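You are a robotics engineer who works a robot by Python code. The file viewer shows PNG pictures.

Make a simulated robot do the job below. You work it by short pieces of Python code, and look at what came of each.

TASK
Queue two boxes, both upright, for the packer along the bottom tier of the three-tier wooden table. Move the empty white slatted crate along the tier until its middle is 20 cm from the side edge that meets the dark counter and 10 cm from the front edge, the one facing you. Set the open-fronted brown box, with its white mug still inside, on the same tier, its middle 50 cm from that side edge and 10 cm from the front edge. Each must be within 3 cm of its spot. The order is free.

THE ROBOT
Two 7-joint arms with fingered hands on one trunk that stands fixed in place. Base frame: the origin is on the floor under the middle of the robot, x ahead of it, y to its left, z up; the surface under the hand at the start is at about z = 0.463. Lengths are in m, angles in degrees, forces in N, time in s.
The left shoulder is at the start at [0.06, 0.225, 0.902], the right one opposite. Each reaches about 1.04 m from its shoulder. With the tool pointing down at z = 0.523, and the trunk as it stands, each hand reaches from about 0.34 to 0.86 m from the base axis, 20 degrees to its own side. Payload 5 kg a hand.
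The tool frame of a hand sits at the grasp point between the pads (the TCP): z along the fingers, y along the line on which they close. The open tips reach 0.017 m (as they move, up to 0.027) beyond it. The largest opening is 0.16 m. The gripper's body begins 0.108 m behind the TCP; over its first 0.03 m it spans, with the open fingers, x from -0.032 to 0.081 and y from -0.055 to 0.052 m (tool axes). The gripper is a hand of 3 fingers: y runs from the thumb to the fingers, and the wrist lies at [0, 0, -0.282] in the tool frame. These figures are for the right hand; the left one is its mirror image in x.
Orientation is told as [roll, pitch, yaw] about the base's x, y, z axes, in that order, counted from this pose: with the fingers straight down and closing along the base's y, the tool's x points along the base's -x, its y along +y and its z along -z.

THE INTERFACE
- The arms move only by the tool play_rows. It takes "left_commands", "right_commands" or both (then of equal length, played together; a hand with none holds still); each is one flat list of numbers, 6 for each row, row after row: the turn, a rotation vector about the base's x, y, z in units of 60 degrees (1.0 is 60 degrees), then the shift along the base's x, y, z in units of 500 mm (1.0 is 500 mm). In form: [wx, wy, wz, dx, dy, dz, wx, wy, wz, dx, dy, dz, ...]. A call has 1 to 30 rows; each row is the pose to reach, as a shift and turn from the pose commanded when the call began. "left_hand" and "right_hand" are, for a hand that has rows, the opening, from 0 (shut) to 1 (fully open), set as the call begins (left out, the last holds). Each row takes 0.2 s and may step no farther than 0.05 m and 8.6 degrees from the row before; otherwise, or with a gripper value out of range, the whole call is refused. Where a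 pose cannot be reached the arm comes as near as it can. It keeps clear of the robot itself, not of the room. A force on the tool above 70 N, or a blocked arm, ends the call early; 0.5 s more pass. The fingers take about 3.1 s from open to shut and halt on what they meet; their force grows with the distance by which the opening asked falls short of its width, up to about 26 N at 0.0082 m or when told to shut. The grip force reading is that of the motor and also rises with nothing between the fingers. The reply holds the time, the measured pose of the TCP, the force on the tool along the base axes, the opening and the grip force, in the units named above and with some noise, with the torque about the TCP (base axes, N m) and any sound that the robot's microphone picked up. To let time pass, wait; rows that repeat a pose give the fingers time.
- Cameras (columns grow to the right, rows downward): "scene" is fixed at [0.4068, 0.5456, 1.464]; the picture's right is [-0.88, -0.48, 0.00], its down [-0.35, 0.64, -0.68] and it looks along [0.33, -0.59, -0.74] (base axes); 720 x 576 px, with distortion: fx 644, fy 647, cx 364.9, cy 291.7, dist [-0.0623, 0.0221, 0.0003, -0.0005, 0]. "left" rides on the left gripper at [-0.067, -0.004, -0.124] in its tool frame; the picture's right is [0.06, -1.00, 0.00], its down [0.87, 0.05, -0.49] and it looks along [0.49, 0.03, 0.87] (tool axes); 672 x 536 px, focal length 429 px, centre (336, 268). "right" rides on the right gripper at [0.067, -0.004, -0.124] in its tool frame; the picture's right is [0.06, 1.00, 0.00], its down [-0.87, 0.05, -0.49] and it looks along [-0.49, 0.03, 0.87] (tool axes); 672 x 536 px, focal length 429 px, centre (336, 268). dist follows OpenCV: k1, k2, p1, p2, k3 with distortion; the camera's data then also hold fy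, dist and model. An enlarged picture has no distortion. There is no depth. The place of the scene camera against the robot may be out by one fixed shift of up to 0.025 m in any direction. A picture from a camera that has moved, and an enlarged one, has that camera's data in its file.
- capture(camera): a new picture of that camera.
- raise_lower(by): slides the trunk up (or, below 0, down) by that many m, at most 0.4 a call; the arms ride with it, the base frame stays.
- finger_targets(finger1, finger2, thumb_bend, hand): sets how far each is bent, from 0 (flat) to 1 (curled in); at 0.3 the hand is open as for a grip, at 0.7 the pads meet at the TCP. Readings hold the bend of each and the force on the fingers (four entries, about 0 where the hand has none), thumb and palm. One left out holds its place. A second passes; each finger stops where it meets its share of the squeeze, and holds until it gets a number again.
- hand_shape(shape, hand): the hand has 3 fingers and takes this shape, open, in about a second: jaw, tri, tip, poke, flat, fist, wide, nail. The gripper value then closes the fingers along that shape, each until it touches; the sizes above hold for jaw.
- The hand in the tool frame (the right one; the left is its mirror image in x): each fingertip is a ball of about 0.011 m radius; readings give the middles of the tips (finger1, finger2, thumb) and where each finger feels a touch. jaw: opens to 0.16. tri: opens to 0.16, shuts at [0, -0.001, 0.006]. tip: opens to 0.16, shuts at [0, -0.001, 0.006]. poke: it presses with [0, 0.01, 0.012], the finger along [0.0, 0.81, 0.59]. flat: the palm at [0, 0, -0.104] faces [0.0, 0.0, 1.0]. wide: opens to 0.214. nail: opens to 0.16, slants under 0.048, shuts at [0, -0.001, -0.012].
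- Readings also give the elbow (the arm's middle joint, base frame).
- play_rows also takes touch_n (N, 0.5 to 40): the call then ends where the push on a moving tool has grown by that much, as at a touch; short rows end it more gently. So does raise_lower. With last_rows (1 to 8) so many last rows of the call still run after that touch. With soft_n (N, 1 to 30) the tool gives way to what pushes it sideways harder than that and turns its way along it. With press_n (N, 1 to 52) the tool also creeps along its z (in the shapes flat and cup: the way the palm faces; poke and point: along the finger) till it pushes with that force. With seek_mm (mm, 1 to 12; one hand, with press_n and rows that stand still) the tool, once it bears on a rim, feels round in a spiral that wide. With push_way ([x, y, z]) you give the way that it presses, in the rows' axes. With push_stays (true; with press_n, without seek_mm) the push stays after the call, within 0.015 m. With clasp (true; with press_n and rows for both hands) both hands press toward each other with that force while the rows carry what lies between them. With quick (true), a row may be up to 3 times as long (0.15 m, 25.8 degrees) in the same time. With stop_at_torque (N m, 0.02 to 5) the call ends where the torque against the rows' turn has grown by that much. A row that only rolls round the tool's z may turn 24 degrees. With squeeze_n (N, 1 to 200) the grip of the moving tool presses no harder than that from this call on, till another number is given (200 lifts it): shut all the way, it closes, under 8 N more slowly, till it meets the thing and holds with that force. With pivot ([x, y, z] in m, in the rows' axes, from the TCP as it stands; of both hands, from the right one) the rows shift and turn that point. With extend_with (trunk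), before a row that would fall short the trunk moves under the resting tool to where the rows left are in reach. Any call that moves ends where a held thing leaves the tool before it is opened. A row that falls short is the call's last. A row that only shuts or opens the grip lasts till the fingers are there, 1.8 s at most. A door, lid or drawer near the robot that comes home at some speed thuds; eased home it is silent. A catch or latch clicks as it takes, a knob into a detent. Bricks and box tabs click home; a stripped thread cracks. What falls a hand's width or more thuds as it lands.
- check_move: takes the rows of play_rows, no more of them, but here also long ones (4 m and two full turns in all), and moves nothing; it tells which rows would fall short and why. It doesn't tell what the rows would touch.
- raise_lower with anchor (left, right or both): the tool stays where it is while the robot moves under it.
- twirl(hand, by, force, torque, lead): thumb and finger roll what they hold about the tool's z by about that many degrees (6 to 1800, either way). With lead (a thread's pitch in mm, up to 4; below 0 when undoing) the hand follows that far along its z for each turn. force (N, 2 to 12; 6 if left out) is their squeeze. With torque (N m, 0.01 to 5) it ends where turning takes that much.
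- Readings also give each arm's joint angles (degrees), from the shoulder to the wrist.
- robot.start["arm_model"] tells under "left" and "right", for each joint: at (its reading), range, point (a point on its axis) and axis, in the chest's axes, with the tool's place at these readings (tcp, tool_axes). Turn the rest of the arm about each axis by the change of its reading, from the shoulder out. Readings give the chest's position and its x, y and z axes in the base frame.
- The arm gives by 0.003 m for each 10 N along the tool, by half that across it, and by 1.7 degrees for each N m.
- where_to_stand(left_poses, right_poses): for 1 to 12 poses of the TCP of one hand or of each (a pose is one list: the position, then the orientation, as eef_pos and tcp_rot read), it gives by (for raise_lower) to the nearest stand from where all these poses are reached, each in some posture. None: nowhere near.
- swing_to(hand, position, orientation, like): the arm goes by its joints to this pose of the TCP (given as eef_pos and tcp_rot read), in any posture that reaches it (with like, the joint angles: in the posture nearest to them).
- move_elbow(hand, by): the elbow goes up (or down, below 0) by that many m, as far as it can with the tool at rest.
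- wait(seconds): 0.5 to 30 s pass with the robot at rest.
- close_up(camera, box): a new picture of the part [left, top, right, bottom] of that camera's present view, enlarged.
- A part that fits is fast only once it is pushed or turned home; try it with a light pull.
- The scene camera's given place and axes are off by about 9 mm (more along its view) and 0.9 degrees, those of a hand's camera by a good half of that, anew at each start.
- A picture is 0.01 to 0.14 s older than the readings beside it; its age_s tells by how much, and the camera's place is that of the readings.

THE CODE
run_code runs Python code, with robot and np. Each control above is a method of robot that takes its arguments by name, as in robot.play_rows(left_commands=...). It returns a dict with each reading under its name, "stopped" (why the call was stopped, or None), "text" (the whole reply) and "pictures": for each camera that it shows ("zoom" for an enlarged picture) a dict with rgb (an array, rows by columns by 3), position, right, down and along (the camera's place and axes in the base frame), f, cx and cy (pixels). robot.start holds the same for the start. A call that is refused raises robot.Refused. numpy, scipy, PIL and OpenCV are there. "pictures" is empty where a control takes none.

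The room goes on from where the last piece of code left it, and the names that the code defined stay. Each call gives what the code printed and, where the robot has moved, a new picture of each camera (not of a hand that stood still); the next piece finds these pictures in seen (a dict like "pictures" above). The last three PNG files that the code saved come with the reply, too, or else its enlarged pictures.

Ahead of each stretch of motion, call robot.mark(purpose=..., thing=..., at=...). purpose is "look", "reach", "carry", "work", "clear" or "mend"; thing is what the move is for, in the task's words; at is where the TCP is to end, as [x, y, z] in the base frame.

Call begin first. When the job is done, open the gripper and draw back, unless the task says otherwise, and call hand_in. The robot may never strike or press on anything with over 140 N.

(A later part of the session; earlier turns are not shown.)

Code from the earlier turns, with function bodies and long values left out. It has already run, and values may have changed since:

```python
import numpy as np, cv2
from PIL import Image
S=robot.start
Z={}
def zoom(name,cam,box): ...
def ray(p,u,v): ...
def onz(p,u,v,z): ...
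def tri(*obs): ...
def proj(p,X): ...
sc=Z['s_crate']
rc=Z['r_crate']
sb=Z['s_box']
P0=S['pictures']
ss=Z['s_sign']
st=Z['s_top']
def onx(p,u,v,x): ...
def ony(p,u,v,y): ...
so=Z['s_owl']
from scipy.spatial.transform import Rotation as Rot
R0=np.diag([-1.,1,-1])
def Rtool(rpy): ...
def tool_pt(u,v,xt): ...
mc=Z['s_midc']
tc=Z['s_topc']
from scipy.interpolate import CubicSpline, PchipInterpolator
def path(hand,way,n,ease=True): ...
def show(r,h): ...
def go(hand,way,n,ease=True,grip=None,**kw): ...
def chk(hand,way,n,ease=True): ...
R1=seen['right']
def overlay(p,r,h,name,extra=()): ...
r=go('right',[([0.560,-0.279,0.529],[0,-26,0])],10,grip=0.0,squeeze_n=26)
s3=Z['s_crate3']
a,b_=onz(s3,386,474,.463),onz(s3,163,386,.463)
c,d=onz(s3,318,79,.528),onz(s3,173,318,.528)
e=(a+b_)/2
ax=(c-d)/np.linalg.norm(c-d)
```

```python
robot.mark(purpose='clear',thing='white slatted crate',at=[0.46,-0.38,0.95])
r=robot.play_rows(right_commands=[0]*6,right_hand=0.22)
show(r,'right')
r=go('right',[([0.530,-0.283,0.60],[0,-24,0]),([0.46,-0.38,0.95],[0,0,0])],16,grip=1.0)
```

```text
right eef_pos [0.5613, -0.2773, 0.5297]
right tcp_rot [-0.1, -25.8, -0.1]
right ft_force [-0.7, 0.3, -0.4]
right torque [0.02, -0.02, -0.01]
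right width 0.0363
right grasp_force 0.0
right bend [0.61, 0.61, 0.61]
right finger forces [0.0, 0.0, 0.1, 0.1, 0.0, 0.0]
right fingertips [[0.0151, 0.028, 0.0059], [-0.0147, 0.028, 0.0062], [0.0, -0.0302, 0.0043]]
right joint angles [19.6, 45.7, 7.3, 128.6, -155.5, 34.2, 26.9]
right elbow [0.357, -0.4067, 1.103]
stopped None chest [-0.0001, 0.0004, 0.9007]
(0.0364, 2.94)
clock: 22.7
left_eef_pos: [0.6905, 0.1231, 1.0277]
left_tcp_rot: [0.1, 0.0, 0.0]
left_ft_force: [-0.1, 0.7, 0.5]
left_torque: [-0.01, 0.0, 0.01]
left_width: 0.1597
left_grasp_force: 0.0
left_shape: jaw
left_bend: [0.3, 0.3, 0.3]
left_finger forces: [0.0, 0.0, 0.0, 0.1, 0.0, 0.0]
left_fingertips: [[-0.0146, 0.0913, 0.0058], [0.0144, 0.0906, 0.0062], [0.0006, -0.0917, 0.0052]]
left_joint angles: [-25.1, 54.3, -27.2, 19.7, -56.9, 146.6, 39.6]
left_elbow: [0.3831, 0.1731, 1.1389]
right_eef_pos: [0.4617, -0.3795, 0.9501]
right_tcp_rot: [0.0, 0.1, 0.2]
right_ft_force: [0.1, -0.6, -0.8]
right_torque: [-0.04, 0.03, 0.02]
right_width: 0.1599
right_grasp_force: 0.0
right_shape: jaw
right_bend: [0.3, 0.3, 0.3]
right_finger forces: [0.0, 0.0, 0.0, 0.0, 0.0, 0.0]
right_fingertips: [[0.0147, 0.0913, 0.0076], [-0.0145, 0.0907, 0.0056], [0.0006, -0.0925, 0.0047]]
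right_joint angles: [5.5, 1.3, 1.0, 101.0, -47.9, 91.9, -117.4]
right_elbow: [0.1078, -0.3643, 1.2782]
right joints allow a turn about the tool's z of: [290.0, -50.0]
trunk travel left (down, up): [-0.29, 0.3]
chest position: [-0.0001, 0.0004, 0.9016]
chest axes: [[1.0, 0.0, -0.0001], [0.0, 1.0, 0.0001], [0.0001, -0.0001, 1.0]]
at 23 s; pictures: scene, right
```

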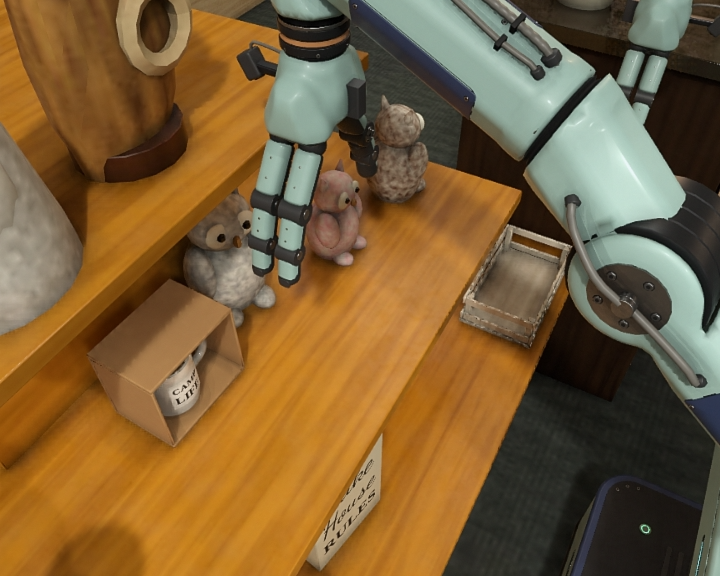

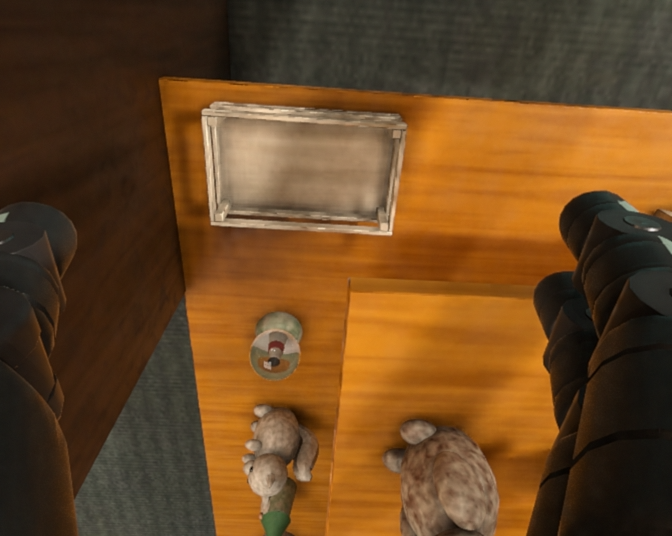

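```python
R4=seen['right']
cs=[onz(R4,u,v,.533) for u,v in [(202,112),(406,125),(392,235),(211,226)]]
print(cs,np.mean(cs,0))
print('corner',onz(R4,160,78,.463),'side',onz(R4,186,290,.463),'front',onz(R4,420,97,.463),onz(R4,670,110,.463))
print('mid corner',tri((R4,350,291),(rc,374,398)))
def Ryp(yaw,pit,roll=0): return (Rot.from_euler('x',roll,degrees=True)*Rot.from_euler('y',-pit,degrees=True)*Rot.from_euler('z',yaw,degrees=True)).as_matrix()@R0
lstate=np.array([0.6905,0.1235,1.028,0,0.])   # x,y,z,yaw,pitch
def lpath(way,n,ease=True,k=0.25):
    W=np.array([lstate]+[list(w) for w in way],float)
    D=np.diff(W,axis=0)
    d=np.maximum(np.linalg.norm(D[:,:3],axis=1)/0.05,np.linalg.norm(D[:,3:],axis=1)/8.6)
    s=np.r_[0,np.cumsum(d)];s/=s[-1]
    t=np.arange(1,n+1)/n
    if ease:
        v=np.minimum(1,np.minimum((t-0.5/n)/k,(1-t+0.5/n)/k)); v=0.15+0.85*np.sin(v*np.pi/2)**2; t=np.cumsum(v)/v.sum()
    Q=PchipInterpolator(s,W)(np.clip(t,0,1))
    Ra=Ryp(*lstate[3:]);prev=np.zeros(3);rows=[];Rp=Ra;ang=[]
    for q in Q:
        Rq=Ryp(*q[3:]);w=Rot.from_matrix(Rq@Ra.T).as_rotvec();nn=np.linalg.norm(w)
        if nn>1e-6:
            w2=w*(1-2*np.pi/nn)
            if np.linalg.norm(w2-prev)<np.linalg.norm(w-prev): w=w2
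        ang.append(np.degrees(np.linalg.norm(w-prev)));prev=w
        rows+=list(np.degrees(w)/60)+list((q[:3]-lstate[:3])/0.5)
    return [float(x) for x in rows],Q,(np.linalg.norm(np.diff(np.r_[[lstate],Q][:,:3],axis=0),axis=1).max(),max(ang))
way1=[(0.675,0.19,1.02,-90,15),(0.70,0.235,0.98,-155,29),(0.742,0.2455,0.945,-180,35)]
rows,Q,info=lpath(way1,28,k=0.18);print(info)
pts=np.array([[sx*0.035,sy*0.115,0.017] for sx in (-1,1) for sy in (-1,1)]+[[-0.095,0,-0.11],[-0.095,0,-0.15]])
for q in Q[::2]:
    X=q[:3]+pts@Ryp(*q[3:]).T; print(q,X[:,0].max().round(3),X[:,2].min().round(3))
print(robot.check_move(left_commands=rows)['text'])
```

```text
[array([ 0.4933, -0.5403,  0.533 ]), array([ 0.4917, -0.2929,  0.533 ]), array([ 0.6396, -0.2907,  0.533 ]), array([ 0.6431, -0.5409,  0.533 ])] [ 0.5669 -0.4162  0.533 ]
corner [ 0.4671 -0.612   0.463 ] side [ 0.7967 -0.6123  0.463 ] front [ 0.4673 -0.2679  0.463 ] [0.4609 0.0723 0.463 ]
mid corner (array([ 0.5903, -0.359 ,  0.7625]), [0.0002, 0.0002])
(np.float64(0.015115690232435471), np.float64(8.045399687144236))
[ 0.6899  0.1245  1.028  -1.3073  0.1822] 0.784 1.011
[ 0.6868  0.1297  1.0279 -8.1469  1.1553] 0.779 1.01
[  0.682    0.1401   1.0275 -21.8877   3.2082] 0.764 1.006
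[  0.6785   0.1515   1.0265 -37.1725   5.6351] 0.777 1.0
[  0.6764   0.1628   1.0251 -52.4311   8.1957] 0.79 0.992
[  0.6753   0.1739   1.0233 -67.6647  10.8757] 0.796 0.984
[  0.675    0.1849   1.0211 -82.8745  13.6612] 0.794 0.977
[  0.6755   0.1959   1.0181 -98.0594  16.5625] 0.794 0.968
[   0.6786    0.2073    1.0116 -113.211    19.6763] 0.797 0.955
[   0.6844    0.2184    1.0021 -128.3332   22.9621] 0.794 0.943
[   0.6925    0.2285    0.9902 -143.432    26.3585] 0.787 0.932
[   0.7032    0.2367    0.9765 -158.512    29.8111] 0.776 0.925
[   0.7255    0.2426    0.9578 -172.0155   33.0388] 0.777 0.916
[   0.7394    0.2451    0.9471 -178.7196   34.6841] 0.78 0.912
every row is in reach
left fingertips at the last pose, as now bent (base frame): [[0.733, 0.155, 0.931], [0.758, 0.155, 0.948], [0.745, 0.338, 0.941]]
at 23 s; pictures: scene
```

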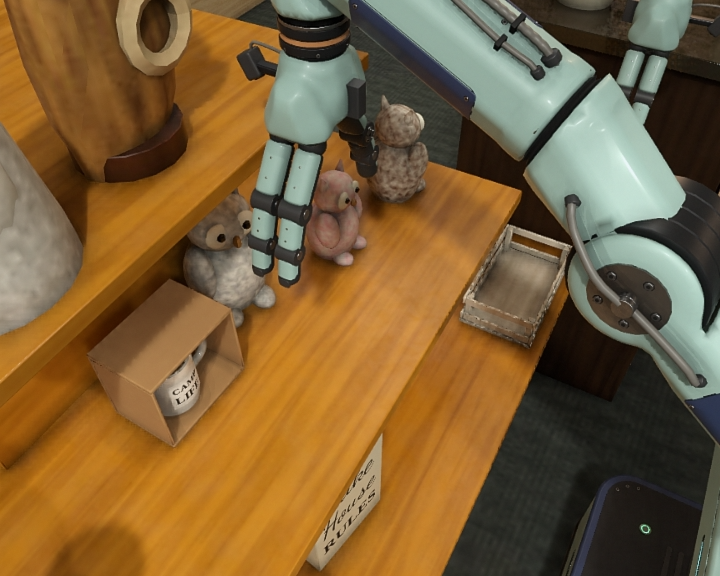

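```python
def lgo(way,n,ease=True,k=0.25,grip=None,**kw):
    global lstate
    rows,Q,info=lpath(way,n,ease,k)
    a={'left_commands':rows}
    if grip is not None:a['left_hand']=grip
    r=robot.play_rows(**a,**kw)
    if r['stopped']: lstate=np.r_[r['left_eef_pos'],lstate[3:]]
    else: lstate=Q[-1].copy()
    print(info);print('\n'.join(l for l in r['text'].split('\n') if not l.startswith('right')));return r
robot.mark(purpose='reach',thing='open-fronted brown box',at=[0.835,0.2455,0.871])
r=robot.hand_shape(shape='wide',hand='left');print(r['left_fingertips'],r['left_width'],r['left_bend'])
way1=[(0.668,0.19,1.02,-90,15),(0.695,0.235,0.98,-155,29),(0.742,0.2455,0.945,-180,35)]
r=lgo(way1,28,k=0.18,grip=0.84)
```

```text
[[-0.015, 0.1175, -0.0109], [0.0152, 0.1188, -0.0113], [0.0004, -0.1194, -0.0153]] 0.2089 [0.09, 0.09, 0.0]
(np.float64(0.01624142341293165), np.float64(8.045399687144236))
clock: 29.5
left_eef_pos: [0.7424, 0.2462, 0.9438]
left_tcp_rot: [0.1, 34.8, -179.8]
left_ft_force: [0.8, 1.1, -0.3]
left_torque: [0.02, -0.03, -0.03]
left_width: 0.1797
left_grasp_force: 0.0
left_shape: wide
left_bend: [0.22, 0.22, 0.2]
left_finger forces: [0.0, 0.0, 0.0, 0.1, 0.0, 0.0]
left_fingertips: [[-0.0146, 0.1005, 0.0001], [0.0152, 0.1007, 0.0], [0.0, -0.1016, -0.002]]
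left_joint angles: [-6.3, 21.6, 2.4, 90.2, -48.0, 46.2, -77.7]
left_elbow: [0.243, 0.3254, 1.2445]
left joints allow a turn about the tool's z of: [100.0, -340.0]
trunk travel left (down, up): [-0.29, 0.3]
chest position: [-0.0002, 0.0005, 0.9016]
chest axes: [[1.0, 0.0, 0.0], [0.0, 1.0, -0.0001], [0.0, 0.0001, 1.0]]
at 29 s; pictures: scene, left
```

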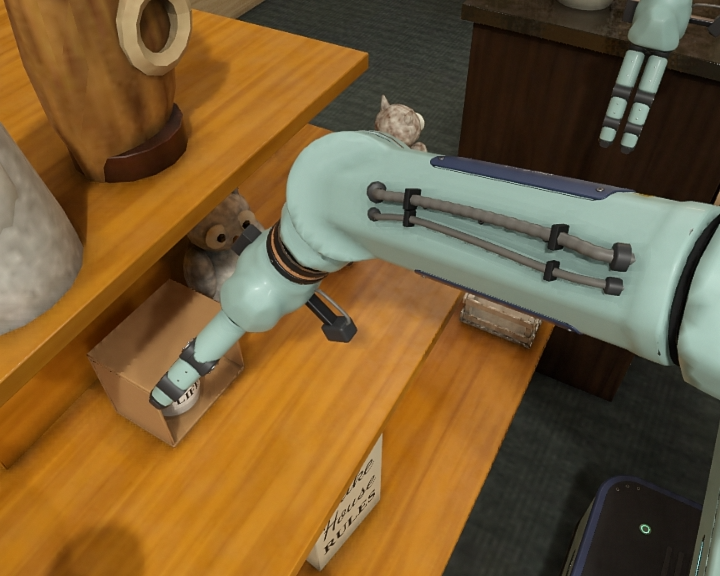

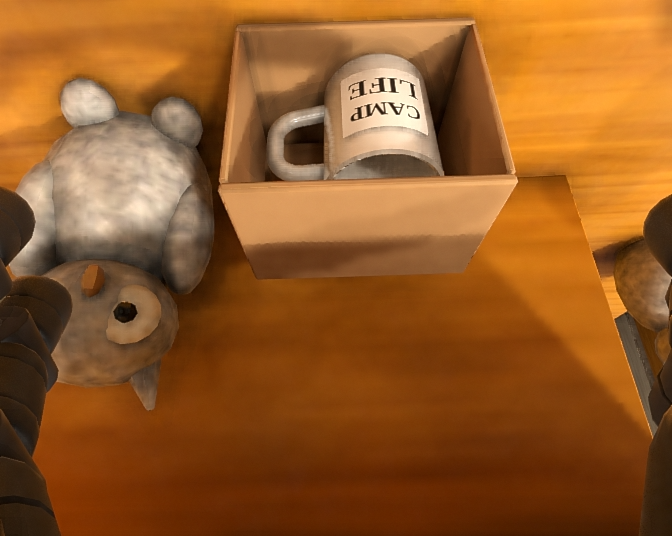

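```python
L1=seen['left'];rL1=r
overlay(P0['left'],S,'left','ol0')
pairs={'top front L':((517,177),(279,381)),'top front R':((218,187),(513,143)),'top back L':((465,272),(92,274)),'top back R':((257,279),(334,55)),'bot front L':((474,19),(346,539)),'bot front R':((236,24),(551,311))}
for k,(a,b_) in pairs.items(): print(k,tri((L1,*a),(sb,*b_)))
print('foot1',tri((L1,88,103),(so,433,453)),'foot2',tri((L1,177,121),(so,345,515)))
print('eye',tri((L1,125,312),(so,308,286)),'beak',tri((L1,93,280),(so,353,296)))
print('wing',tri((L1,187,240),(so,247,375)))
print('riser corner',tri((L1,567,176),(st,10,563)))
zoom('l_box','left',[140,0,540,319])
```

```text
[ 58.9791 234.0387] 33.16317968931669
[ 91.5549 305.4678] 30.081425585284908
[609.2245 244.6488] 32.77757936549387
top front L (array([0.7806, 0.3251, 0.8953]), [0.0066, 0.0066])
top front R (array([0.7872, 0.1845, 0.8828]), [0.0057, 0.0057])
top back L (array([0.8778, 0.3229, 0.8955]), [0.0059, 0.0059])
top back R (array([0.8824, 0.1836, 0.8884]), [0.0049, 0.0049])
bot front L (array([0.7779, 0.3257, 0.7882]), [0.005, 0.005])
bot front R (array([0.7715, 0.1946, 0.7884]), [0.0056, 0.0056])
foot1 (array([0.8576, 0.0458, 0.7369]), [0.005, 0.005]) foot2 (array([0.8412, 0.1309, 0.782 ]), [0.0053, 0.0053])
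eye (array([0.8492, 0.1149, 0.9185]), [0.003, 0.003]) beak (array([0.8438, 0.0946, 0.8988]), [0.0028, 0.0028])
wing (array([0.8901, 0.1266, 0.8499]), [0.0058, 0.0058])
riser corner (array([0.9355, 0.4436, 0.7832]), [0.0066, 0.0066])
l_box {'position': array([0.6173, 0.2507, 1.0083]), 'right': array([0.0497, 0.9982, 0.035 ]), 'down': array([ 0.4329, -0.053 ,  0.8999]), 'along': array([ 0.9   , -0.0296, -0.4347]), 'f': 720.1, 'cx': 329.3, 'cy': 450.2, 'age_s': 0.093, 'rgb': (536, 672, 3)}
at 29 s; pictures: ol0.png, l_box.png
```

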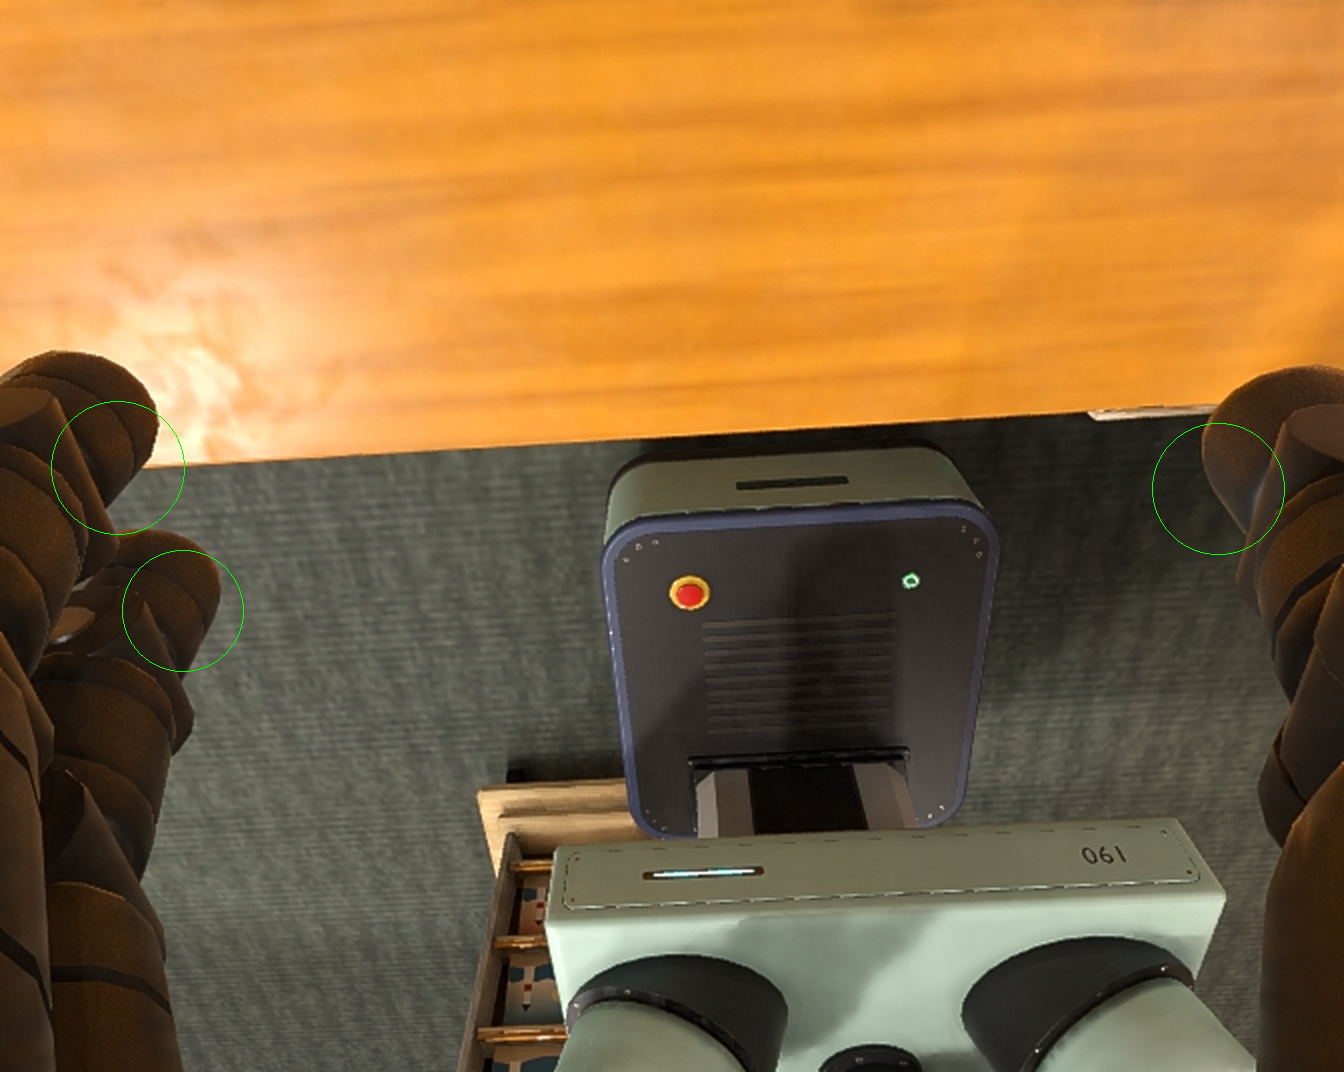

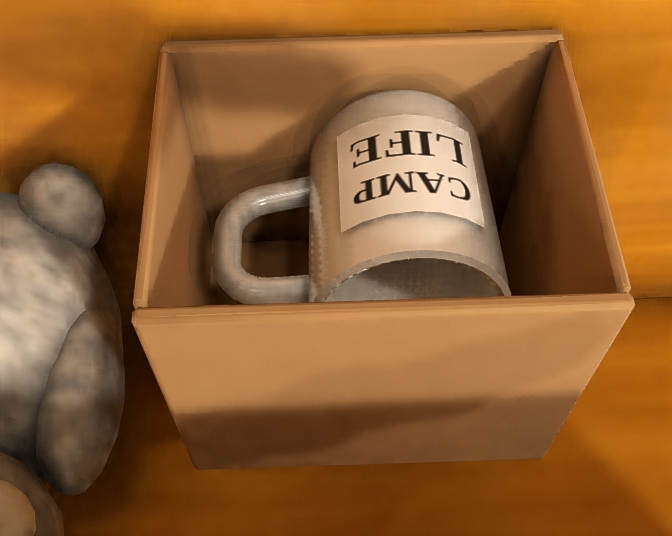

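```python
from scipy.optimize import least_squares
lb=Z['l_box']
def corr(p,c):
    B=np.c_[p['right'],p['down'],p['along']];B2=B@Rot.from_rotvec(c[3:]).as_matrix()
    q=dict(p);q['position']=np.array(p['position'])+B@c[:3];q['right'],q['down'],q['along']=B2.T;return q
def tipsW(r,h): return [np.array(r[f'{h}_eef_pos'])+Rtool(r[f'{h}_tcp_rot'])@np.array(t) for t in r[f'{h}_fingertips']]
rR1={'right_eef_pos':[0.5324,-0.1999,0.6111],'right_tcp_rot':[0.2,-17.7,-0.3],'right_fingertips':[[0.0152,0.0414,0.0063],[-0.0147,0.0423,0.0057],[-0.0002,-0.044,0.0042]]}
sil=[('l',P0['left'],tipsW(S,'left'),[[(68,351),(120,366),(157,420),(145,460)],[(160,531),(200,545),(220,590),(210,630)],[(1310,366),(1240,385),(1202,440),(1215,490)]]),
('r',P0['right'],tipsW(S,'right'),[[(1190,381),(1135,400),(1116,445),(1130,490)],[(1120,545),(1085,555),(1065,595),(1075,635)],[(60,404),(125,425),(156,480),(145,520)]]),
('r',R1,tipsW(rR1,'right'),[[(895,365),(850,390),(834,435),(855,478)],[(860,528),(822,548),(808,585),(830,625)],[(365,420),(420,445),(442,495),(420,548)]])]
names='zb zm tx ty tyaw mx my bx by byaw bw bd bh c0x c0y c0yaw cL cW cH c1x c1y c1yaw rad rx ry'.split()
init=[.463,.7636,.467,-.605,0,.591,-.355,.843,.2455,-.04,.138,.098,.118,.558,-.315,0,.25,.148,.07,.568,-.405,0,.011,.955,.44]
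def rect(cx,cy,yaw,dx,dy,z): 
    return np.array([cx+np.cos(yaw)*dx-np.sin(yaw)*dy,cy+np.sin(yaw)*dx+np.cos(yaw)*dy,z])
def resid(x,verbose=False):
    C={'s':x[:6],'l':x[6:12],'r':x[12:18]};v=dict(zip(names,x[18:]));res=[]
    res+=list(C['s'][:3]/0.014)+list(C['s'][3:]/0.012)
    for k in 'lr':res+=list(C[k][:3]/0.005)+list(C[k][3:]/0.007)
    res+=[(v['zb']-.463)/0.002,(v['zb']+v['cH']-.533)/.002,(v['c1y']+v['cL']/2+.2765)/.002,(v['rad']-.011)/.001]
    def pt(k,p,uv,X,s=1.0):
        q=corr(p,C[k]);e=(proj(q,X)-np.array(uv))*(428/p['f'] if k!='s' else 644/p['f'])/s;res.extend(e)
        if verbose:print(k,uv,e.round(1))
    def ln(k,p,uv,X,dv,s=1.0):
        q=corr(p,C[k]);o,d=ray(q,*uv);n=np.cross(dv,X-o);n/=np.linalg.norm(n);e=n@d*500/s;res.append(e)
        if verbose:print('ln',k,uv,round(e,1))
    for k,p,T,obs in sil:
        q=corr(p,C[k])
        for X,ob in zip(T,obs):
            for u,w in ob:
                o,d=ray(q,u/2,w/2);e=(np.linalg.norm(np.cross(X-o,d))-v['rad'])/0.001;res.append(e)
                if verbose:print('tip',k,round(e,1),end=' ')
    B=lambda a,b,c:rect(v['bx'],v['by'],v['byaw'],a*v['bd']/2,b*v['bw']/2,v['zm']+c*v['bh'])
    for X,ul,us in [(B(-1,1,1),(634,300),(279,381)),(B(-1,-1,1),(131,316),(513,143)),(B(1,1,1),(545,459),(92,274)),(B(1,-1,1),(195,469),(334,55)),(B(-1,1,0),(562,29),(346,539)),(B(-1,-1,0),(162,41),(551,311))]:
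        pt('l',lb,ul,X);pt('s',sb,us,X)
    pt('s',sb,(176,438),B(1,1,0))
    K=lambda i,a,b,c:rect(v[f'c{i}x'],v[f'c{i}y'],v[f'c{i}yaw'],a*v['cW']/2,b*v['cL']/2,v['zb']+c*v['cH'])
    for X,us,ur in [(K(0,1,-1,1),(295,189),(258,343)),(K(0,-1,-1,1),(472,249),(255,120)),(K(0,1,1,1),(169,402),(592,359)),(K(0,-1,1,1),(366,478),(629,145)),(K(0,-1,1,0),(353,536),(612,135))]:
        pt('s',sc,us,X);pt('r',rc,ur,X)
    pt('s',sc,(162,458),K(0,1,1,0));pt('r',R1,(367,20),K(0,-1,1,1),2);pt('r',R1,(341,283),K(0,1,1,1),2)
    for X,ur in zip([K(1,-1,-1,1),K(1,-1,1,1),K(1,1,1,1),K(1,1,-1,1)],[(202,112),(406,125),(392,235),(211,226)]):pt('r',R4,ur,X)
    for X,us in zip([K(1,-1,1,0),K(1,1,1,0),K(1,1,-1,1),K(1,1,1,1)],[(386,474),(163,386),(318,79),(173,318)]):pt('s',s3,us,X)
    ex=np.array([np.cos(v['tyaw']),np.sin(v['tyaw']),0]);ey=np.array([-ex[1],ex[0],0])
    T0=np.array([v['tx'],v['ty'],v['zb']]);M0=np.array([v['mx'],v['my'],v['zm']])
    pt('r',rc,(36,74),T0);pt('r',R4,(160,79),T0)
    for k,p,uv in [('r',rc,(672,112)),('r',P0['right'],(672,66)),('r',R4,(670,111)),('s',sc,(362,578)),('s',P0['scene'],(441,575)),('s',s3,(504,320))]:ln(k,p,uv,T0,ey)
    for k,p,uv in [('r',rc,(84,494)),('r',P0['right'],(223,530)),('r',R4,(186,290)),('s',sc,(320,124)),('s',sc,(490,180))]:ln(k,p,uv,T0,ex)
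    pt('s',mc,(414,247),M0);pt('r',rc,(374,398),M0);pt('r',R4,(350,291),M0)
    for k,p,uv in [('s',ss,(480,0)),('s',ss,(128,578)),('l',P0['left'],(75,233)),('l',P0['left'],(545,206)),('r',P0['right'],(560,201))]:ln(k,p,uv,M0,ey)
    ln('r',P0['right'],(311,530),M0,ex)
    X=np.array([v['rx'],v['ry'],v['zm']]);pt('l',L1,(567,176),X);pt('s',Z['s_edge'],(27,489),X)
    return np.array(res)
sol=least_squares(resid,np.r_[np.zeros(18),init],loss='soft_l1',f_scale=2,x_scale=0.01)
x=sol.x;CC={'s':x[:6],'l':x[6:12],'r':x[12:18]};V=dict(zip(names,x[18:]))
sd=np.sqrt(np.diag(np.linalg.inv(sol.jac.T@sol.jac)))
for k in CC:print(k,CC[k][:3],np.degrees(CC[k][3:]))
print({k:(round(a,4),round(s,4)) for (k,a),s in zip(V.items(),sd[18:])})
e=resid(x);print(np.sqrt((e**2).mean()),np.abs(e).max())
Lc=corr(L1,CC['l']);soc=corr(so,CC['s'])
for nm,a,b_ in [('foot1',(88,103),(433,453)),('foot2',(177,121),(345,515)),('eye',(125,312),(308,286)),('beak',(93,280),(353,296)),('wing',(187,240),(247,375))]:print(nm,tri((Lc,*a),(soc,*b_)))
for xx in (0.85,0.87,0.89):print(xx,onx(Lc,214,210,xx),onx(Lc,205,268,xx),onx(Lc,179,320,xx))
```

```text
s [-0.0062  0.0108 -0.0182] [0.3768 0.0298 0.2999]
l [-0.0008  0.0059  0.0139] [ 0.2365 -0.277   0.0023]
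r [ 0.0043 -0.0004  0.0014] [-0.1932  0.2275  0.542 ]
{'zb': (np.float64(0.4629), np.float64(0.0016)), 'zm': (np.float64(0.7653), np.float64(0.0016)), 'tx': (np.float64(0.4677), np.float64(0.0018)), 'ty': (np.float64(-0.6022), np.float64(0.0017)), 'tyaw': (np.float64(-0.0018), np.float64(0.0023)), 'mx': (np.float64(0.5901), np.float64(0.0011)), 'my': (np.float64(-0.353), np.float64(0.001)), 'bx': (np.float64(0.8472), np.float64(0.0012)), 'by': (np.float64(0.2574), np.float64(0.0007)), 'byaw': (np.float64(-0.0428), np.float64(0.0047)), 'bw': (np.float64(0.1409), np.float64(0.0009)), 'bd': (np.float64(0.1011), np.float64(0.0011)), 'bh': (np.float64(0.119), np.float64(0.0009)), 'c0x': (np.float64(0.56), np.float64(0.0012)), 'c0y': (np.float64(-0.3121), np.float64(0.0009)), 'c0yaw': (np.float64(-0.001), np.float64(0.0043)), 'cL': (np.float64(0.251), np.float64(0.0011)), 'cW': (np.float64(0.1488), np.float64(0.0009)), 'cH': (np.float64(0.068), np.float64(0.0016)), 'c1x': (np.float64(0.5688), np.float64(0.0014)), 'c1y': (np.float64(-0.4074), np.float64(0.0012)), 'c1yaw': (np.float64(-0.0018), np.float64(0.0048)), 'rad': (np.float64(0.0111), np.float64(0.0003)), 'rx': (np.float64(0.9614), np.float64(0.002)), 'ry': (np.float64(0.4527), np.float64(0.0018))}
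0.7739347923876172 2.7819112111060718
foot1 (array([0.8502, 0.0638, 0.7575]), [0.0011, 0.0011])
foot2 (array([0.8505, 0.1334, 0.7802]), [0.0001, 0.0001])
eye (array([0.8539, 0.1206, 0.9199]), [0.0001, 0.0001])
beak (array([0.8461, 0.1026, 0.9026]), [0.0003, 0.0003])
wing (array([0.8983, 0.1297, 0.8494]), [0.0017, 0.0017])
0.85 [0.85  0.167 0.857] [0.85   0.1654 0.8967] [0.85   0.1542 0.9277]
0.87 [0.87   0.1594 0.8432] [0.87   0.1577 0.8866] [0.87   0.1455 0.9203]
0.89 [0.89   0.1518 0.8293] [0.89   0.15   0.8764] [0.89   0.1368 0.913 ]
at 29 s; pictures: none, as the robot has not moved
```

```python
mcc=corr(mc,CC['s']);tcc=corr(tc,CC['s']);stc=corr(st,CC['s'])
a=onz(mcc,414,247,V['zm']); b_=ony(mcc,398,334,a[1]); print(a,a[2]-b_[2])
for z in (1.0,1.015,1.03,1.064):
    a=onz(tcc,346,225,z); b_=ony(tcc,348,349,a[1]); print(z,a,a[2]-b_[2],onz(stc,0,457,z))
lbc=corr(lb,CC['l'])
print('mug',onz(lbc,395,90,V['zm']+.004),onx(lbc,312,230,.86),onx(lbc,495,230,.86))
G=np.array([0.840,0.258,0.872,-182.4,35])
Rg=Ryp(-180,35);print(Rg, Ryp(*G[3:]))
rows,Q,info=lpath([(0.79,0.260,0.915,-180,35),(0.84,0.258,0.872,-180,35),(0.80,0.255,0.892,-180,35),(0.62,0.10,0.90,-180,35),(0.50,-0.06,0.885,-180,35),(0.49,-0.10,0.78,-180,35),(0.50,-0.102,0.64,-180,35),(0.561,-0.102,0.572,-180,35)],30,False);print(info)
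print(robot.check_move(left_commands=rows)['text'])
```

```text
[ 0.5903 -0.3565  0.7653] 0.024410647906139227
1.0 [ 0.8484 -0.2638  1.    ] 0.025625476534710923 [0.855  0.4332 1.    ]
1.015 [ 0.8341 -0.2374  1.015 ] 0.024807835979834936 [0.8406 0.4375 1.015 ]
1.03 [ 0.8199 -0.2109  1.03  ] 0.02399019542495906 [0.8261 0.4417 1.03  ]
1.064 [ 0.7877 -0.1508  1.064 ] 0.02213687683390675 [0.7934 0.4513 1.064 ]
mug [0.8166 0.2717 0.7693] [0.86   0.2367 0.7945] [0.86   0.3112 0.8008]
[[ 0.8192  0.      0.5736]
 [ 0.     -1.      0.    ]
 [ 0.5736  0.     -0.8192]] [[ 0.8184 -0.0343  0.5736]
 [-0.0419 -0.9991 -0.    ]
 [ 0.5731 -0.024  -0.8192]]
(np.float64(0.040358252374746634), np.float64(2.578803505600016e-14))
every row is in reach
left fingertips at the last pose, as now bent (base frame): [[0.549, -0.202, 0.563], [0.573, -0.202, 0.58], [0.56, 0.001, 0.573]]
at 29 s; pictures: scene
```

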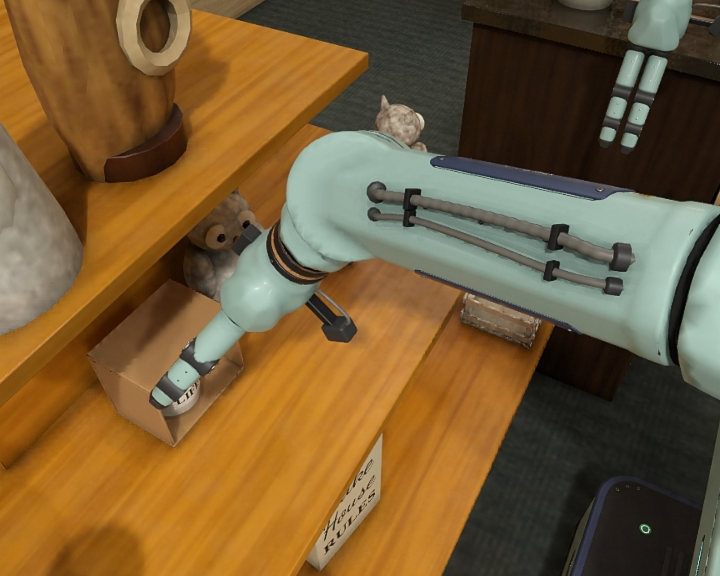

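```python
def Ryp(yaw,pit,wz=0): return (Rot.from_euler('z',wz,degrees=True)*Rot.from_euler('y',-pit,degrees=True)*Rot.from_euler('z',yaw,degrees=True)).as_matrix()@R0
lstate=np.r_[lstate,0.]
robot.mark(purpose='reach',thing='open-fronted brown box',at=[0.841,0.258,0.871])
r=lgo([(0.812,0.2592,0.905,-180,35,-2.4)],6)
```

```text
(np.float64(0.017307576265529447), np.float64(0.5079365079365081))
clock: 31.1
left_eef_pos: [0.8134, 0.2598, 0.9049]
left_tcp_rot: [0.0, 35.0, 177.9]
left_ft_force: [-0.1, -1.2, 0.4]
left_torque: [0.02, 0.0, -0.01]
left_width: 0.1797
left_grasp_force: 0.0
left_shape: wide
left_bend: [0.22, 0.22, 0.2]
left_finger forces: [0.1, 0.0, 0.0, 0.0, 0.0, 0.1]
left_fingertips: [[-0.0146, 0.1005, 0.0001], [0.0152, 0.1007, 0.0], [0.0, -0.1016, -0.002]]
left_joint angles: [-1.1, 32.3, 4.5, 77.9, -44.6, 45.0, -85.8]
left_elbow: [0.3083, 0.3281, 1.2021]
left joints allow a turn about the tool's z of: [90.0, -330.0]
trunk travel left (down, up): [-0.29, 0.3]
chest position: [-0.0001, 0.0004, 0.9016]
chest axes: [[1.0, 0.0, -0.0001], [0.0, 1.0, 0.0001], [0.0001, -0.0001, 1.0]]
at 31 s; pictures: scene, left
```

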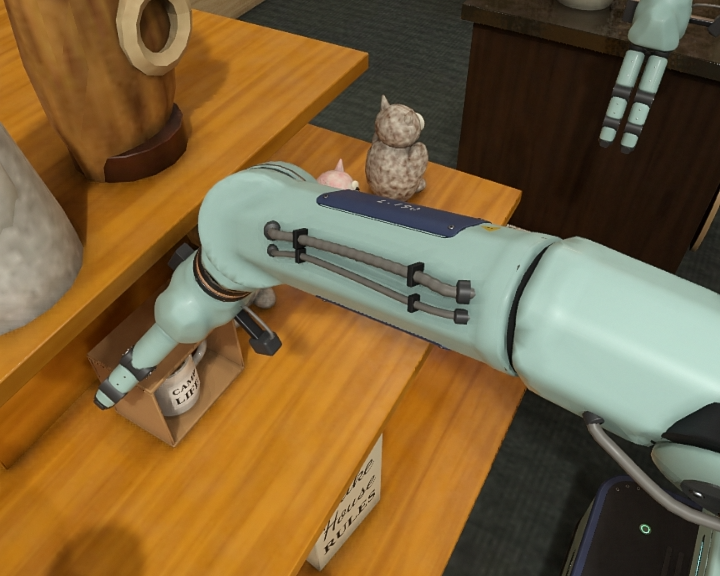

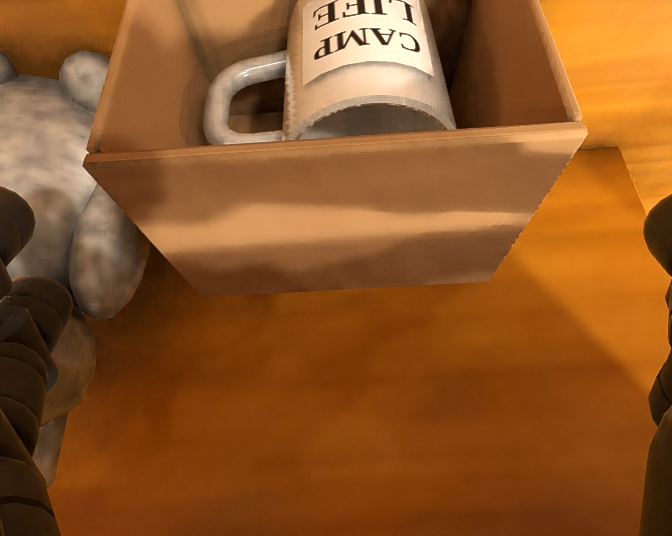

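```python
L2=corr(seen['left'],CC['l'])
zt=V['zm']+V['bh']
for uv,uv1 in [((587,131),(634,300)),((83,162),(131,316)),((489,282),(545,459)),((200,295),(195,469))]:
    print(onz(L2,*uv,zt),tri((L2,*uv),(lbc,*uv1)))
print('wing',[onx(L2,149,240,xx) for xx in (.88,.895,.91)],tri((L2,108,250),(Lc,187,240),(soc,247,375)))
```

```text
[0.7988 0.3296 0.8843] (array([0.7966, 0.3282, 0.8863]), [0.0001, 0.0001])
[0.7931 0.1885 0.8843] (array([0.7918, 0.1897, 0.8854]), [0.0001, 0.0001])
[0.9016 0.3261 0.8843] (array([0.9261, 0.3335, 0.8741]), [0.0001, 0.0001])
[0.8939 0.1836 0.8843] (array([0.8894, 0.1857, 0.8867]), [0.0004, 0.0004])
wing [array([0.88  , 0.1601, 0.8588]), array([0.895 , 0.151 , 0.8496]), array([0.91  , 0.142 , 0.8405])] (array([0.8943, 0.1312, 0.8533]), [0.0021, 0.0029, 0.0012])
at 31 s; pictures: none, as the robot has not moved
```

```python
r=lgo([(0.841,0.2573,0.870,-180,35,-2.4)],5,ease=False,touch_n=4)
```

```text
(np.float64(0.009098593297867557), np.float64(0.0))
clock: 33.4
left_eef_pos: [0.841, 0.2568, 0.869]
left_tcp_rot: [0.0, 35.3, 177.9]
left_ft_force: [0.1, -1.1, 0.3]
left_torque: [-0.01, 0.01, 0.0]
left_width: 0.1797
left_grasp_force: 0.2
left_shape: wide
left_bend: [0.22, 0.22, 0.2]
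left_finger forces: [0.1, 0.0, 0.0, 0.0, 0.0, 0.1]
left_fingertips: [[-0.0146, 0.1005, 0.0001], [0.0152, 0.1007, 0.0], [0.0, -0.1016, -0.002]]
left_joint angles: [-0.3, 37.8, 4.3, 73.9, -44.5, 42.9, -85.4]
left_elbow: [0.3334, 0.3227, 1.1781]
left joints allow a turn about the tool's z of: [90.0, -330.0]
trunk travel left (down, up): [-0.29, 0.3]
chest position: [-0.0002, 0.0005, 0.9016]
chest axes: [[1.0, 0.0, 0.0], [0.0, 1.0, 0.0], [0.0, 0.0, 1.0]]
at 33 s; pictures: scene, left
```

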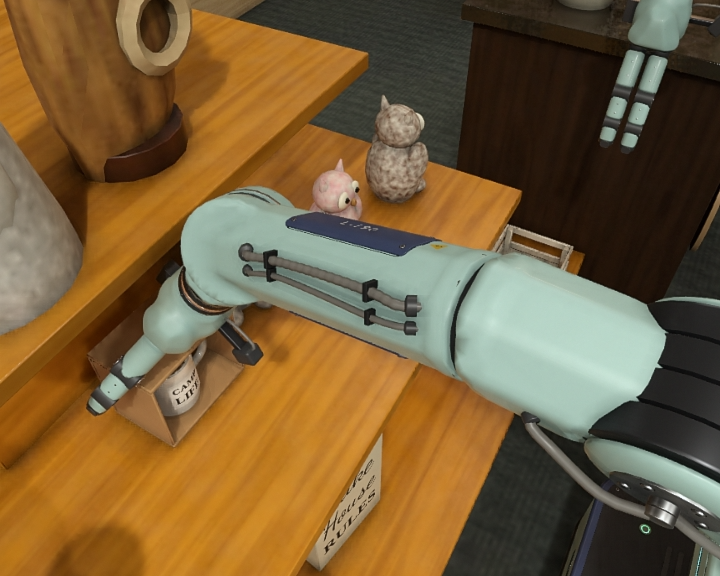

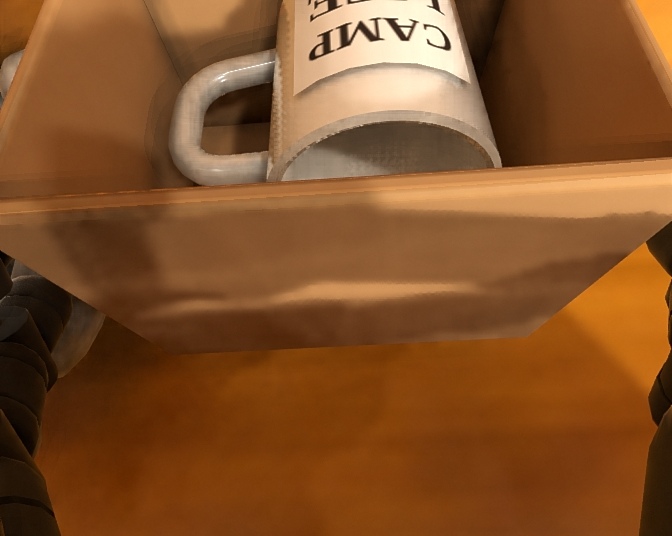

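```python
r=robot.play_rows(left_commands=[0]*6*2,left_hand=0.0,squeeze_n=22)
show(r,'left');print(r.get('left_touch'),r.get('left_mean force'))
```

```text
left eef_pos [0.8408, 0.2571, 0.8695]
left tcp_rot [0.1, 35.1, 177.9]
left ft_force [0.0, 0.2, 1.1]
left torque [0.0, 0.11, 0.01]
left width 0.1414
left grasp_force 21.9
left bend [0.34, 0.37, 0.35]
left finger forces [10.0, 10.9, 0.0, 0.0, 21.2, 0.0]
left fingertips [[-0.0159, 0.0816, 0.0079], [0.0154, 0.0766, 0.0074], [-0.0001, -0.0767, 0.0069]]
left joint angles [-0.3, 37.8, 4.4, 73.8, -44.5, 43.2, -85.6]
left elbow [0.3334, 0.3227, 1.1781]
stopped None chest [-0.0002, 0.0005, 0.9016]
[[-0.0163, 0.0683, -0.0306], [0.0149, 0.0677, 0.007], [-0.0008, -0.0682, -0.0205]] [-0.24, -0.31, 0.38]
at 36 s; pictures: scene, left
```

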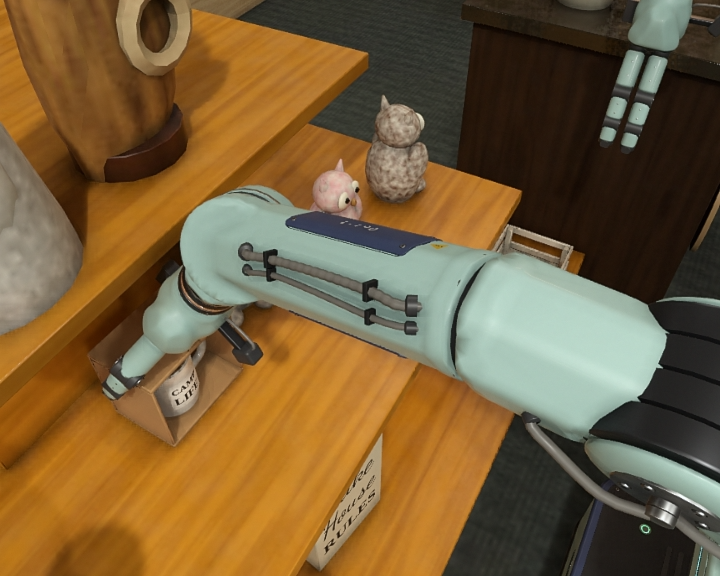

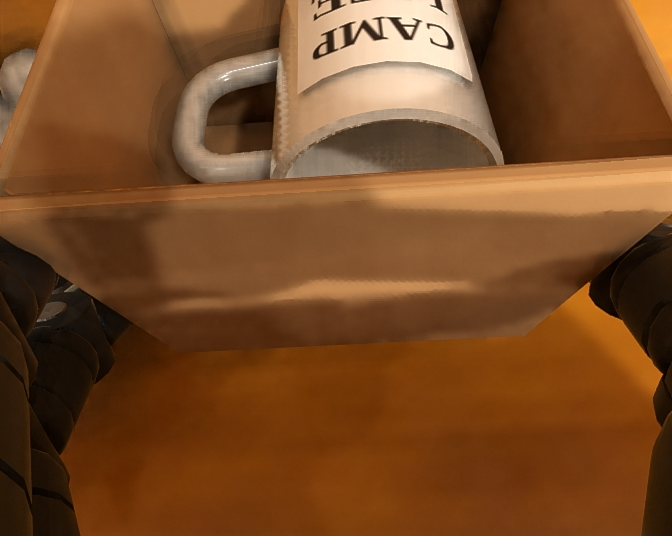

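```python
Lg=seen['left'];rg=r
robot.mark(purpose='carry',thing='open-fronted brown box with its white mug',at=[0.562,-0.102,0.568])
r=lgo([(0.837,0.2575,0.884,-180,35,-2.4),(0.79,0.2575,0.897,-180,35,-2.4)],8)
```

```text
(np.float64(0.011895879791937644), np.float64(0.0))
clock: 38.5
left_eef_pos: [0.7905, 0.2585, 0.8952]
left_tcp_rot: [0.0, 35.0, 177.5]
left_ft_force: [-0.1, 0.2, -1.8]
left_torque: [-0.03, 0.0, -0.02]
left_width: 0.1409
left_grasp_force: 21.8
left_shape: wide
left_bend: [0.33, 0.37, 0.36]
left_finger forces: [8.7, 11.1, 0.0, 0.0, 19.8, 0.1]
left_fingertips: [[-0.0147, 0.0828, 0.0076], [0.0154, 0.0766, 0.0074], [-0.0001, -0.0767, 0.0069]]
left_touch: [[-0.0176, 0.069, -0.0309], [0.0147, 0.0691, 0.0075], [-0.0008, -0.0671, -0.0205]]
left_joint angles: [-1.3, 29.3, 3.9, 84.2, -45.0, 41.8, -82.9]
left_elbow: [0.2917, 0.3292, 1.2194]
left joints allow a turn about the tool's z of: [100.0, -340.0]
trunk travel left (down, up): [-0.29, 0.3]
chest position: [-0.0, 0.0005, 0.9016]
chest axes: [[1.0, 0.0, -0.0003], [0.0, 1.0, -0.0001], [0.0003, 0.0001, 1.0]]
at 38 s; pictures: scene, left
```

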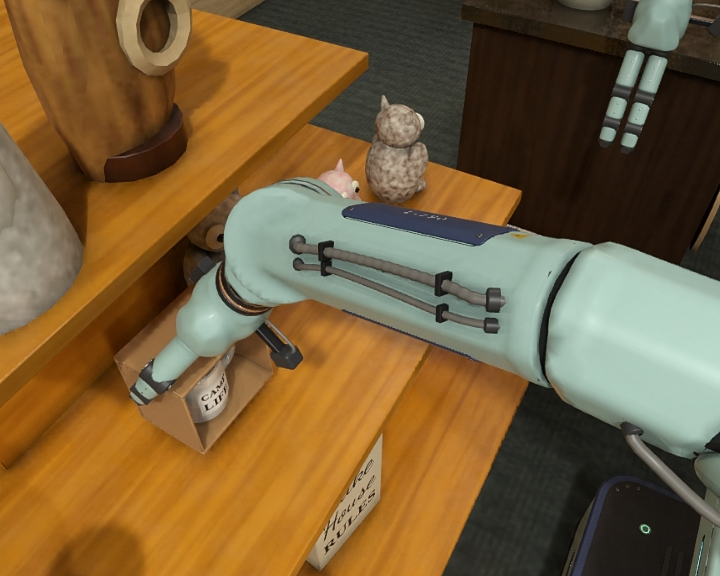

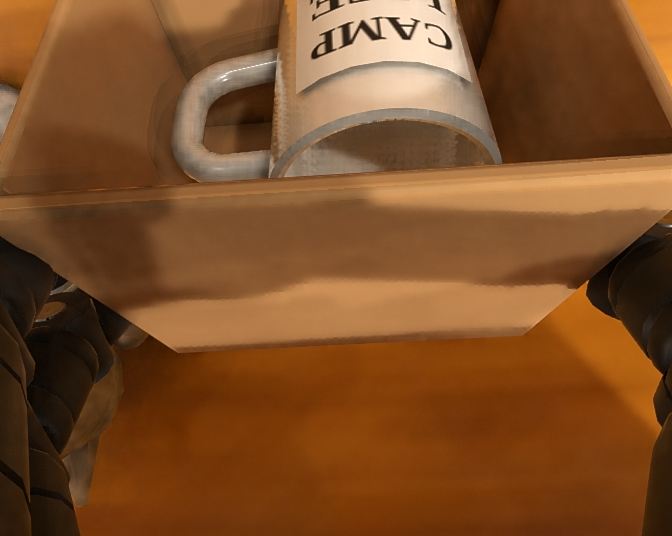

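```python
print('pink feet',onz(corr(P0['scene'],CC['s']),345,258,.775),onz(corr(P0['scene'],CC['s']),360,243,.775))
way=[(0.66,0.185,0.902,-180,35,-1.8),(0.54,0.04,0.90,-180,35,-0.8),(0.492,-0.075,0.855,-180,35,0),(0.488,-0.102,0.75,-180,35,0),(0.52,-0.102,0.645,-180,35,0),(0.562,-0.102,0.585,-180,35,0)]
rows,Q,info=lpath(way,30);print(info)
for q in Q:
    back=q[0]+0.057;bot=q[2]-0.1042;top=q[2]+0.015
    dx=0.59-back;dz=max(bot-0.7653,0.741-top)
    print(q[:3],round(max(dx,dz),3))
c=robot.check_move(left_commands=rows);print(c['text'])
```

```text
pink feet [ 0.7753 -0.0517  0.775 ] [ 0.7712 -0.0927  0.775 ]
(np.float64(0.03715483219427078), np.float64(0.2507395456361338))
[0.785  0.2556 0.8973] 0.028
[0.7778 0.2528 0.8977] 0.028
[0.7666 0.2482 0.8983] 0.029
[0.7506 0.2409 0.8991] 0.03
[0.7298 0.2305 0.9001] 0.031
[0.7056 0.2168 0.9011] 0.032
[0.6801 0.2    0.9018] 0.032
[0.6555 0.1813 0.902 ] 0.032
[0.6319 0.1601 0.9019] 0.032
[0.6091 0.1364 0.9017] 0.032
[0.5876 0.1109 0.9014] 0.032
[0.5678 0.0843 0.901 ] 0.031
[0.5502 0.0574 0.9004] 0.031
[0.5348 0.0303 0.8993] 0.03
[ 0.5196 -0.0014  0.8931] 0.024
[ 0.5058 -0.034   0.8819] 0.027
[ 0.4957 -0.0614  0.8674] 0.037
[ 0.4915 -0.0779  0.8507] 0.041
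[ 0.4897 -0.0893  0.8237] 0.043
[ 0.4885 -0.098   0.7889] 0.044
[ 0.488  -0.1019  0.7542] 0.045
[ 0.4911 -0.102   0.7228] 0.042
[ 0.5004 -0.102   0.6912] 0.035
[ 0.5125 -0.102   0.6617] 0.064
[ 0.5239 -0.102   0.6371] 0.089
[ 0.5356 -0.102   0.6178] 0.108
[ 0.5459 -0.102   0.604 ] 0.122
[ 0.5535 -0.102   0.5947] 0.131
[ 0.5585 -0.102   0.5889] 0.137
[ 0.562 -0.102  0.585] 0.141
every row is in reach
left fingertips at the last pose, as now bent (base frame): [[0.554, -0.184, 0.57], [0.578, -0.177, 0.588], [0.565, -0.024, 0.58]]
at 38 s; pictures: scene
```

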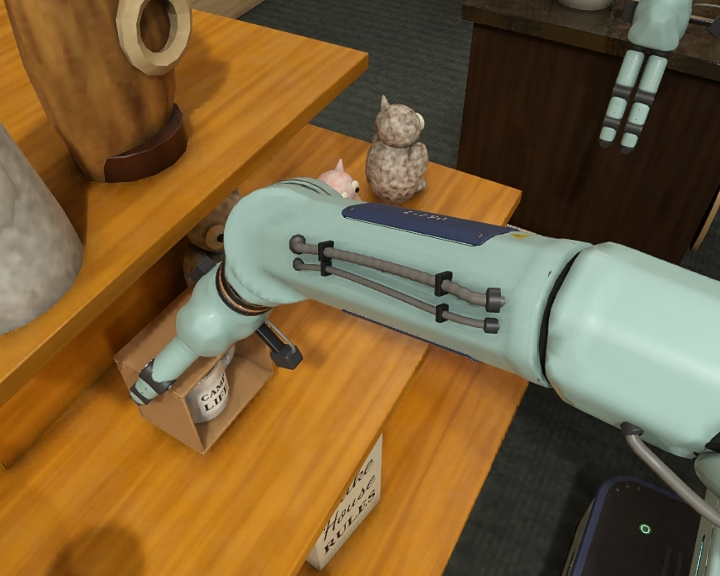

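```python
pc=robot.capture(camera='right')['pictures']['right']
g=lambda p:cv2.cvtColor(p['rgb'],cv2.COLOR_RGB2GRAY).astype(np.float32)
m=cv2.matchTemplate(g(pc),g(R4)[95:245,190:420],cv2.TM_CCOEFF_NORMED);_,mv,_,ml=cv2.minMaxLoc(m);print(mv,ml)
if mv>0.85 and abs(ml[0]-190)<5 and abs(ml[1]-95)<5:
    r=lgo(way,30)
```

```text
0.751955509185791 (191, 96)
at 38 s; pictures: none, as the robot has not moved
```

```python
Image.fromarray(pc['rgb']).save('pc.png')
```

```text
at 38 s; pictures: pc.png
```

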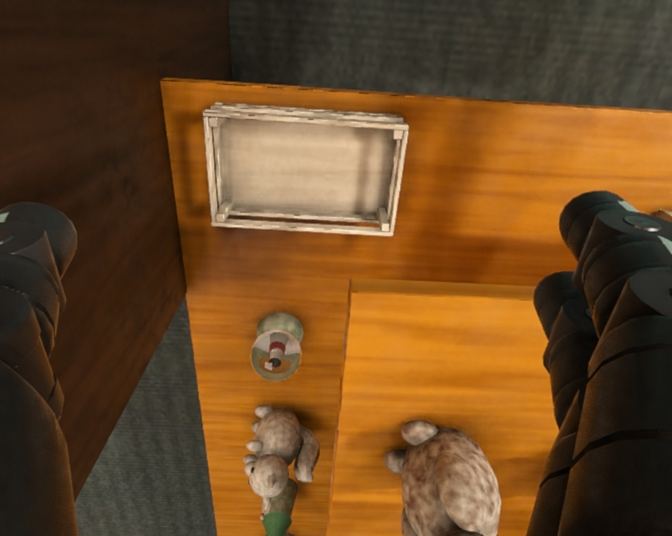

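```python
r=lgo(way,30)
pr=robot.capture(camera='right')['pictures']['right'];Image.fromarray(pr['rgb']).save('pr.png')
```

```text
(np.float64(0.03715483219427078), np.float64(0.2507395456361338))
clock: 44.8
left_eef_pos: [0.5613, -0.1016, 0.5839]
left_tcp_rot: [-0.2, 34.8, 179.8]
left_ft_force: [0.6, 0.1, -2.7]
left_torque: [-0.02, -0.01, 0.04]
left_width: 0.141
left_grasp_force: 22.1
left_shape: wide
left_bend: [0.33, 0.37, 0.36]
left_finger forces: [5.3, 13.1, 0.0, 0.0, 18.6, 0.0]
left_fingertips: [[-0.016, 0.0844, 0.0086], [0.0154, 0.0766, 0.0074], [-0.0001, -0.0767, 0.0069]]
left_touch: [[-0.0173, 0.0691, -0.0309], [0.0149, 0.0697, 0.0069], [-0.002, -0.0672, -0.0196]]
left_joint angles: [-41.3, 61.8, -2.7, 113.8, -120.3, 41.5, 41.3]
left_elbow: [0.3398, 0.0521, 1.1321]
left joints allow a turn about the tool's z of: [290.0, -180.0]
trunk travel left (down, up): [-0.29, 0.3]
chest position: [-0.0, 0.0003, 0.9016]
chest axes: [[1.0, 0.0, -0.0002], [0.0, 1.0, 0.0002], [0.0002, -0.0002, 1.0]]
at 45 s; pictures: scene, left, pr.png
```

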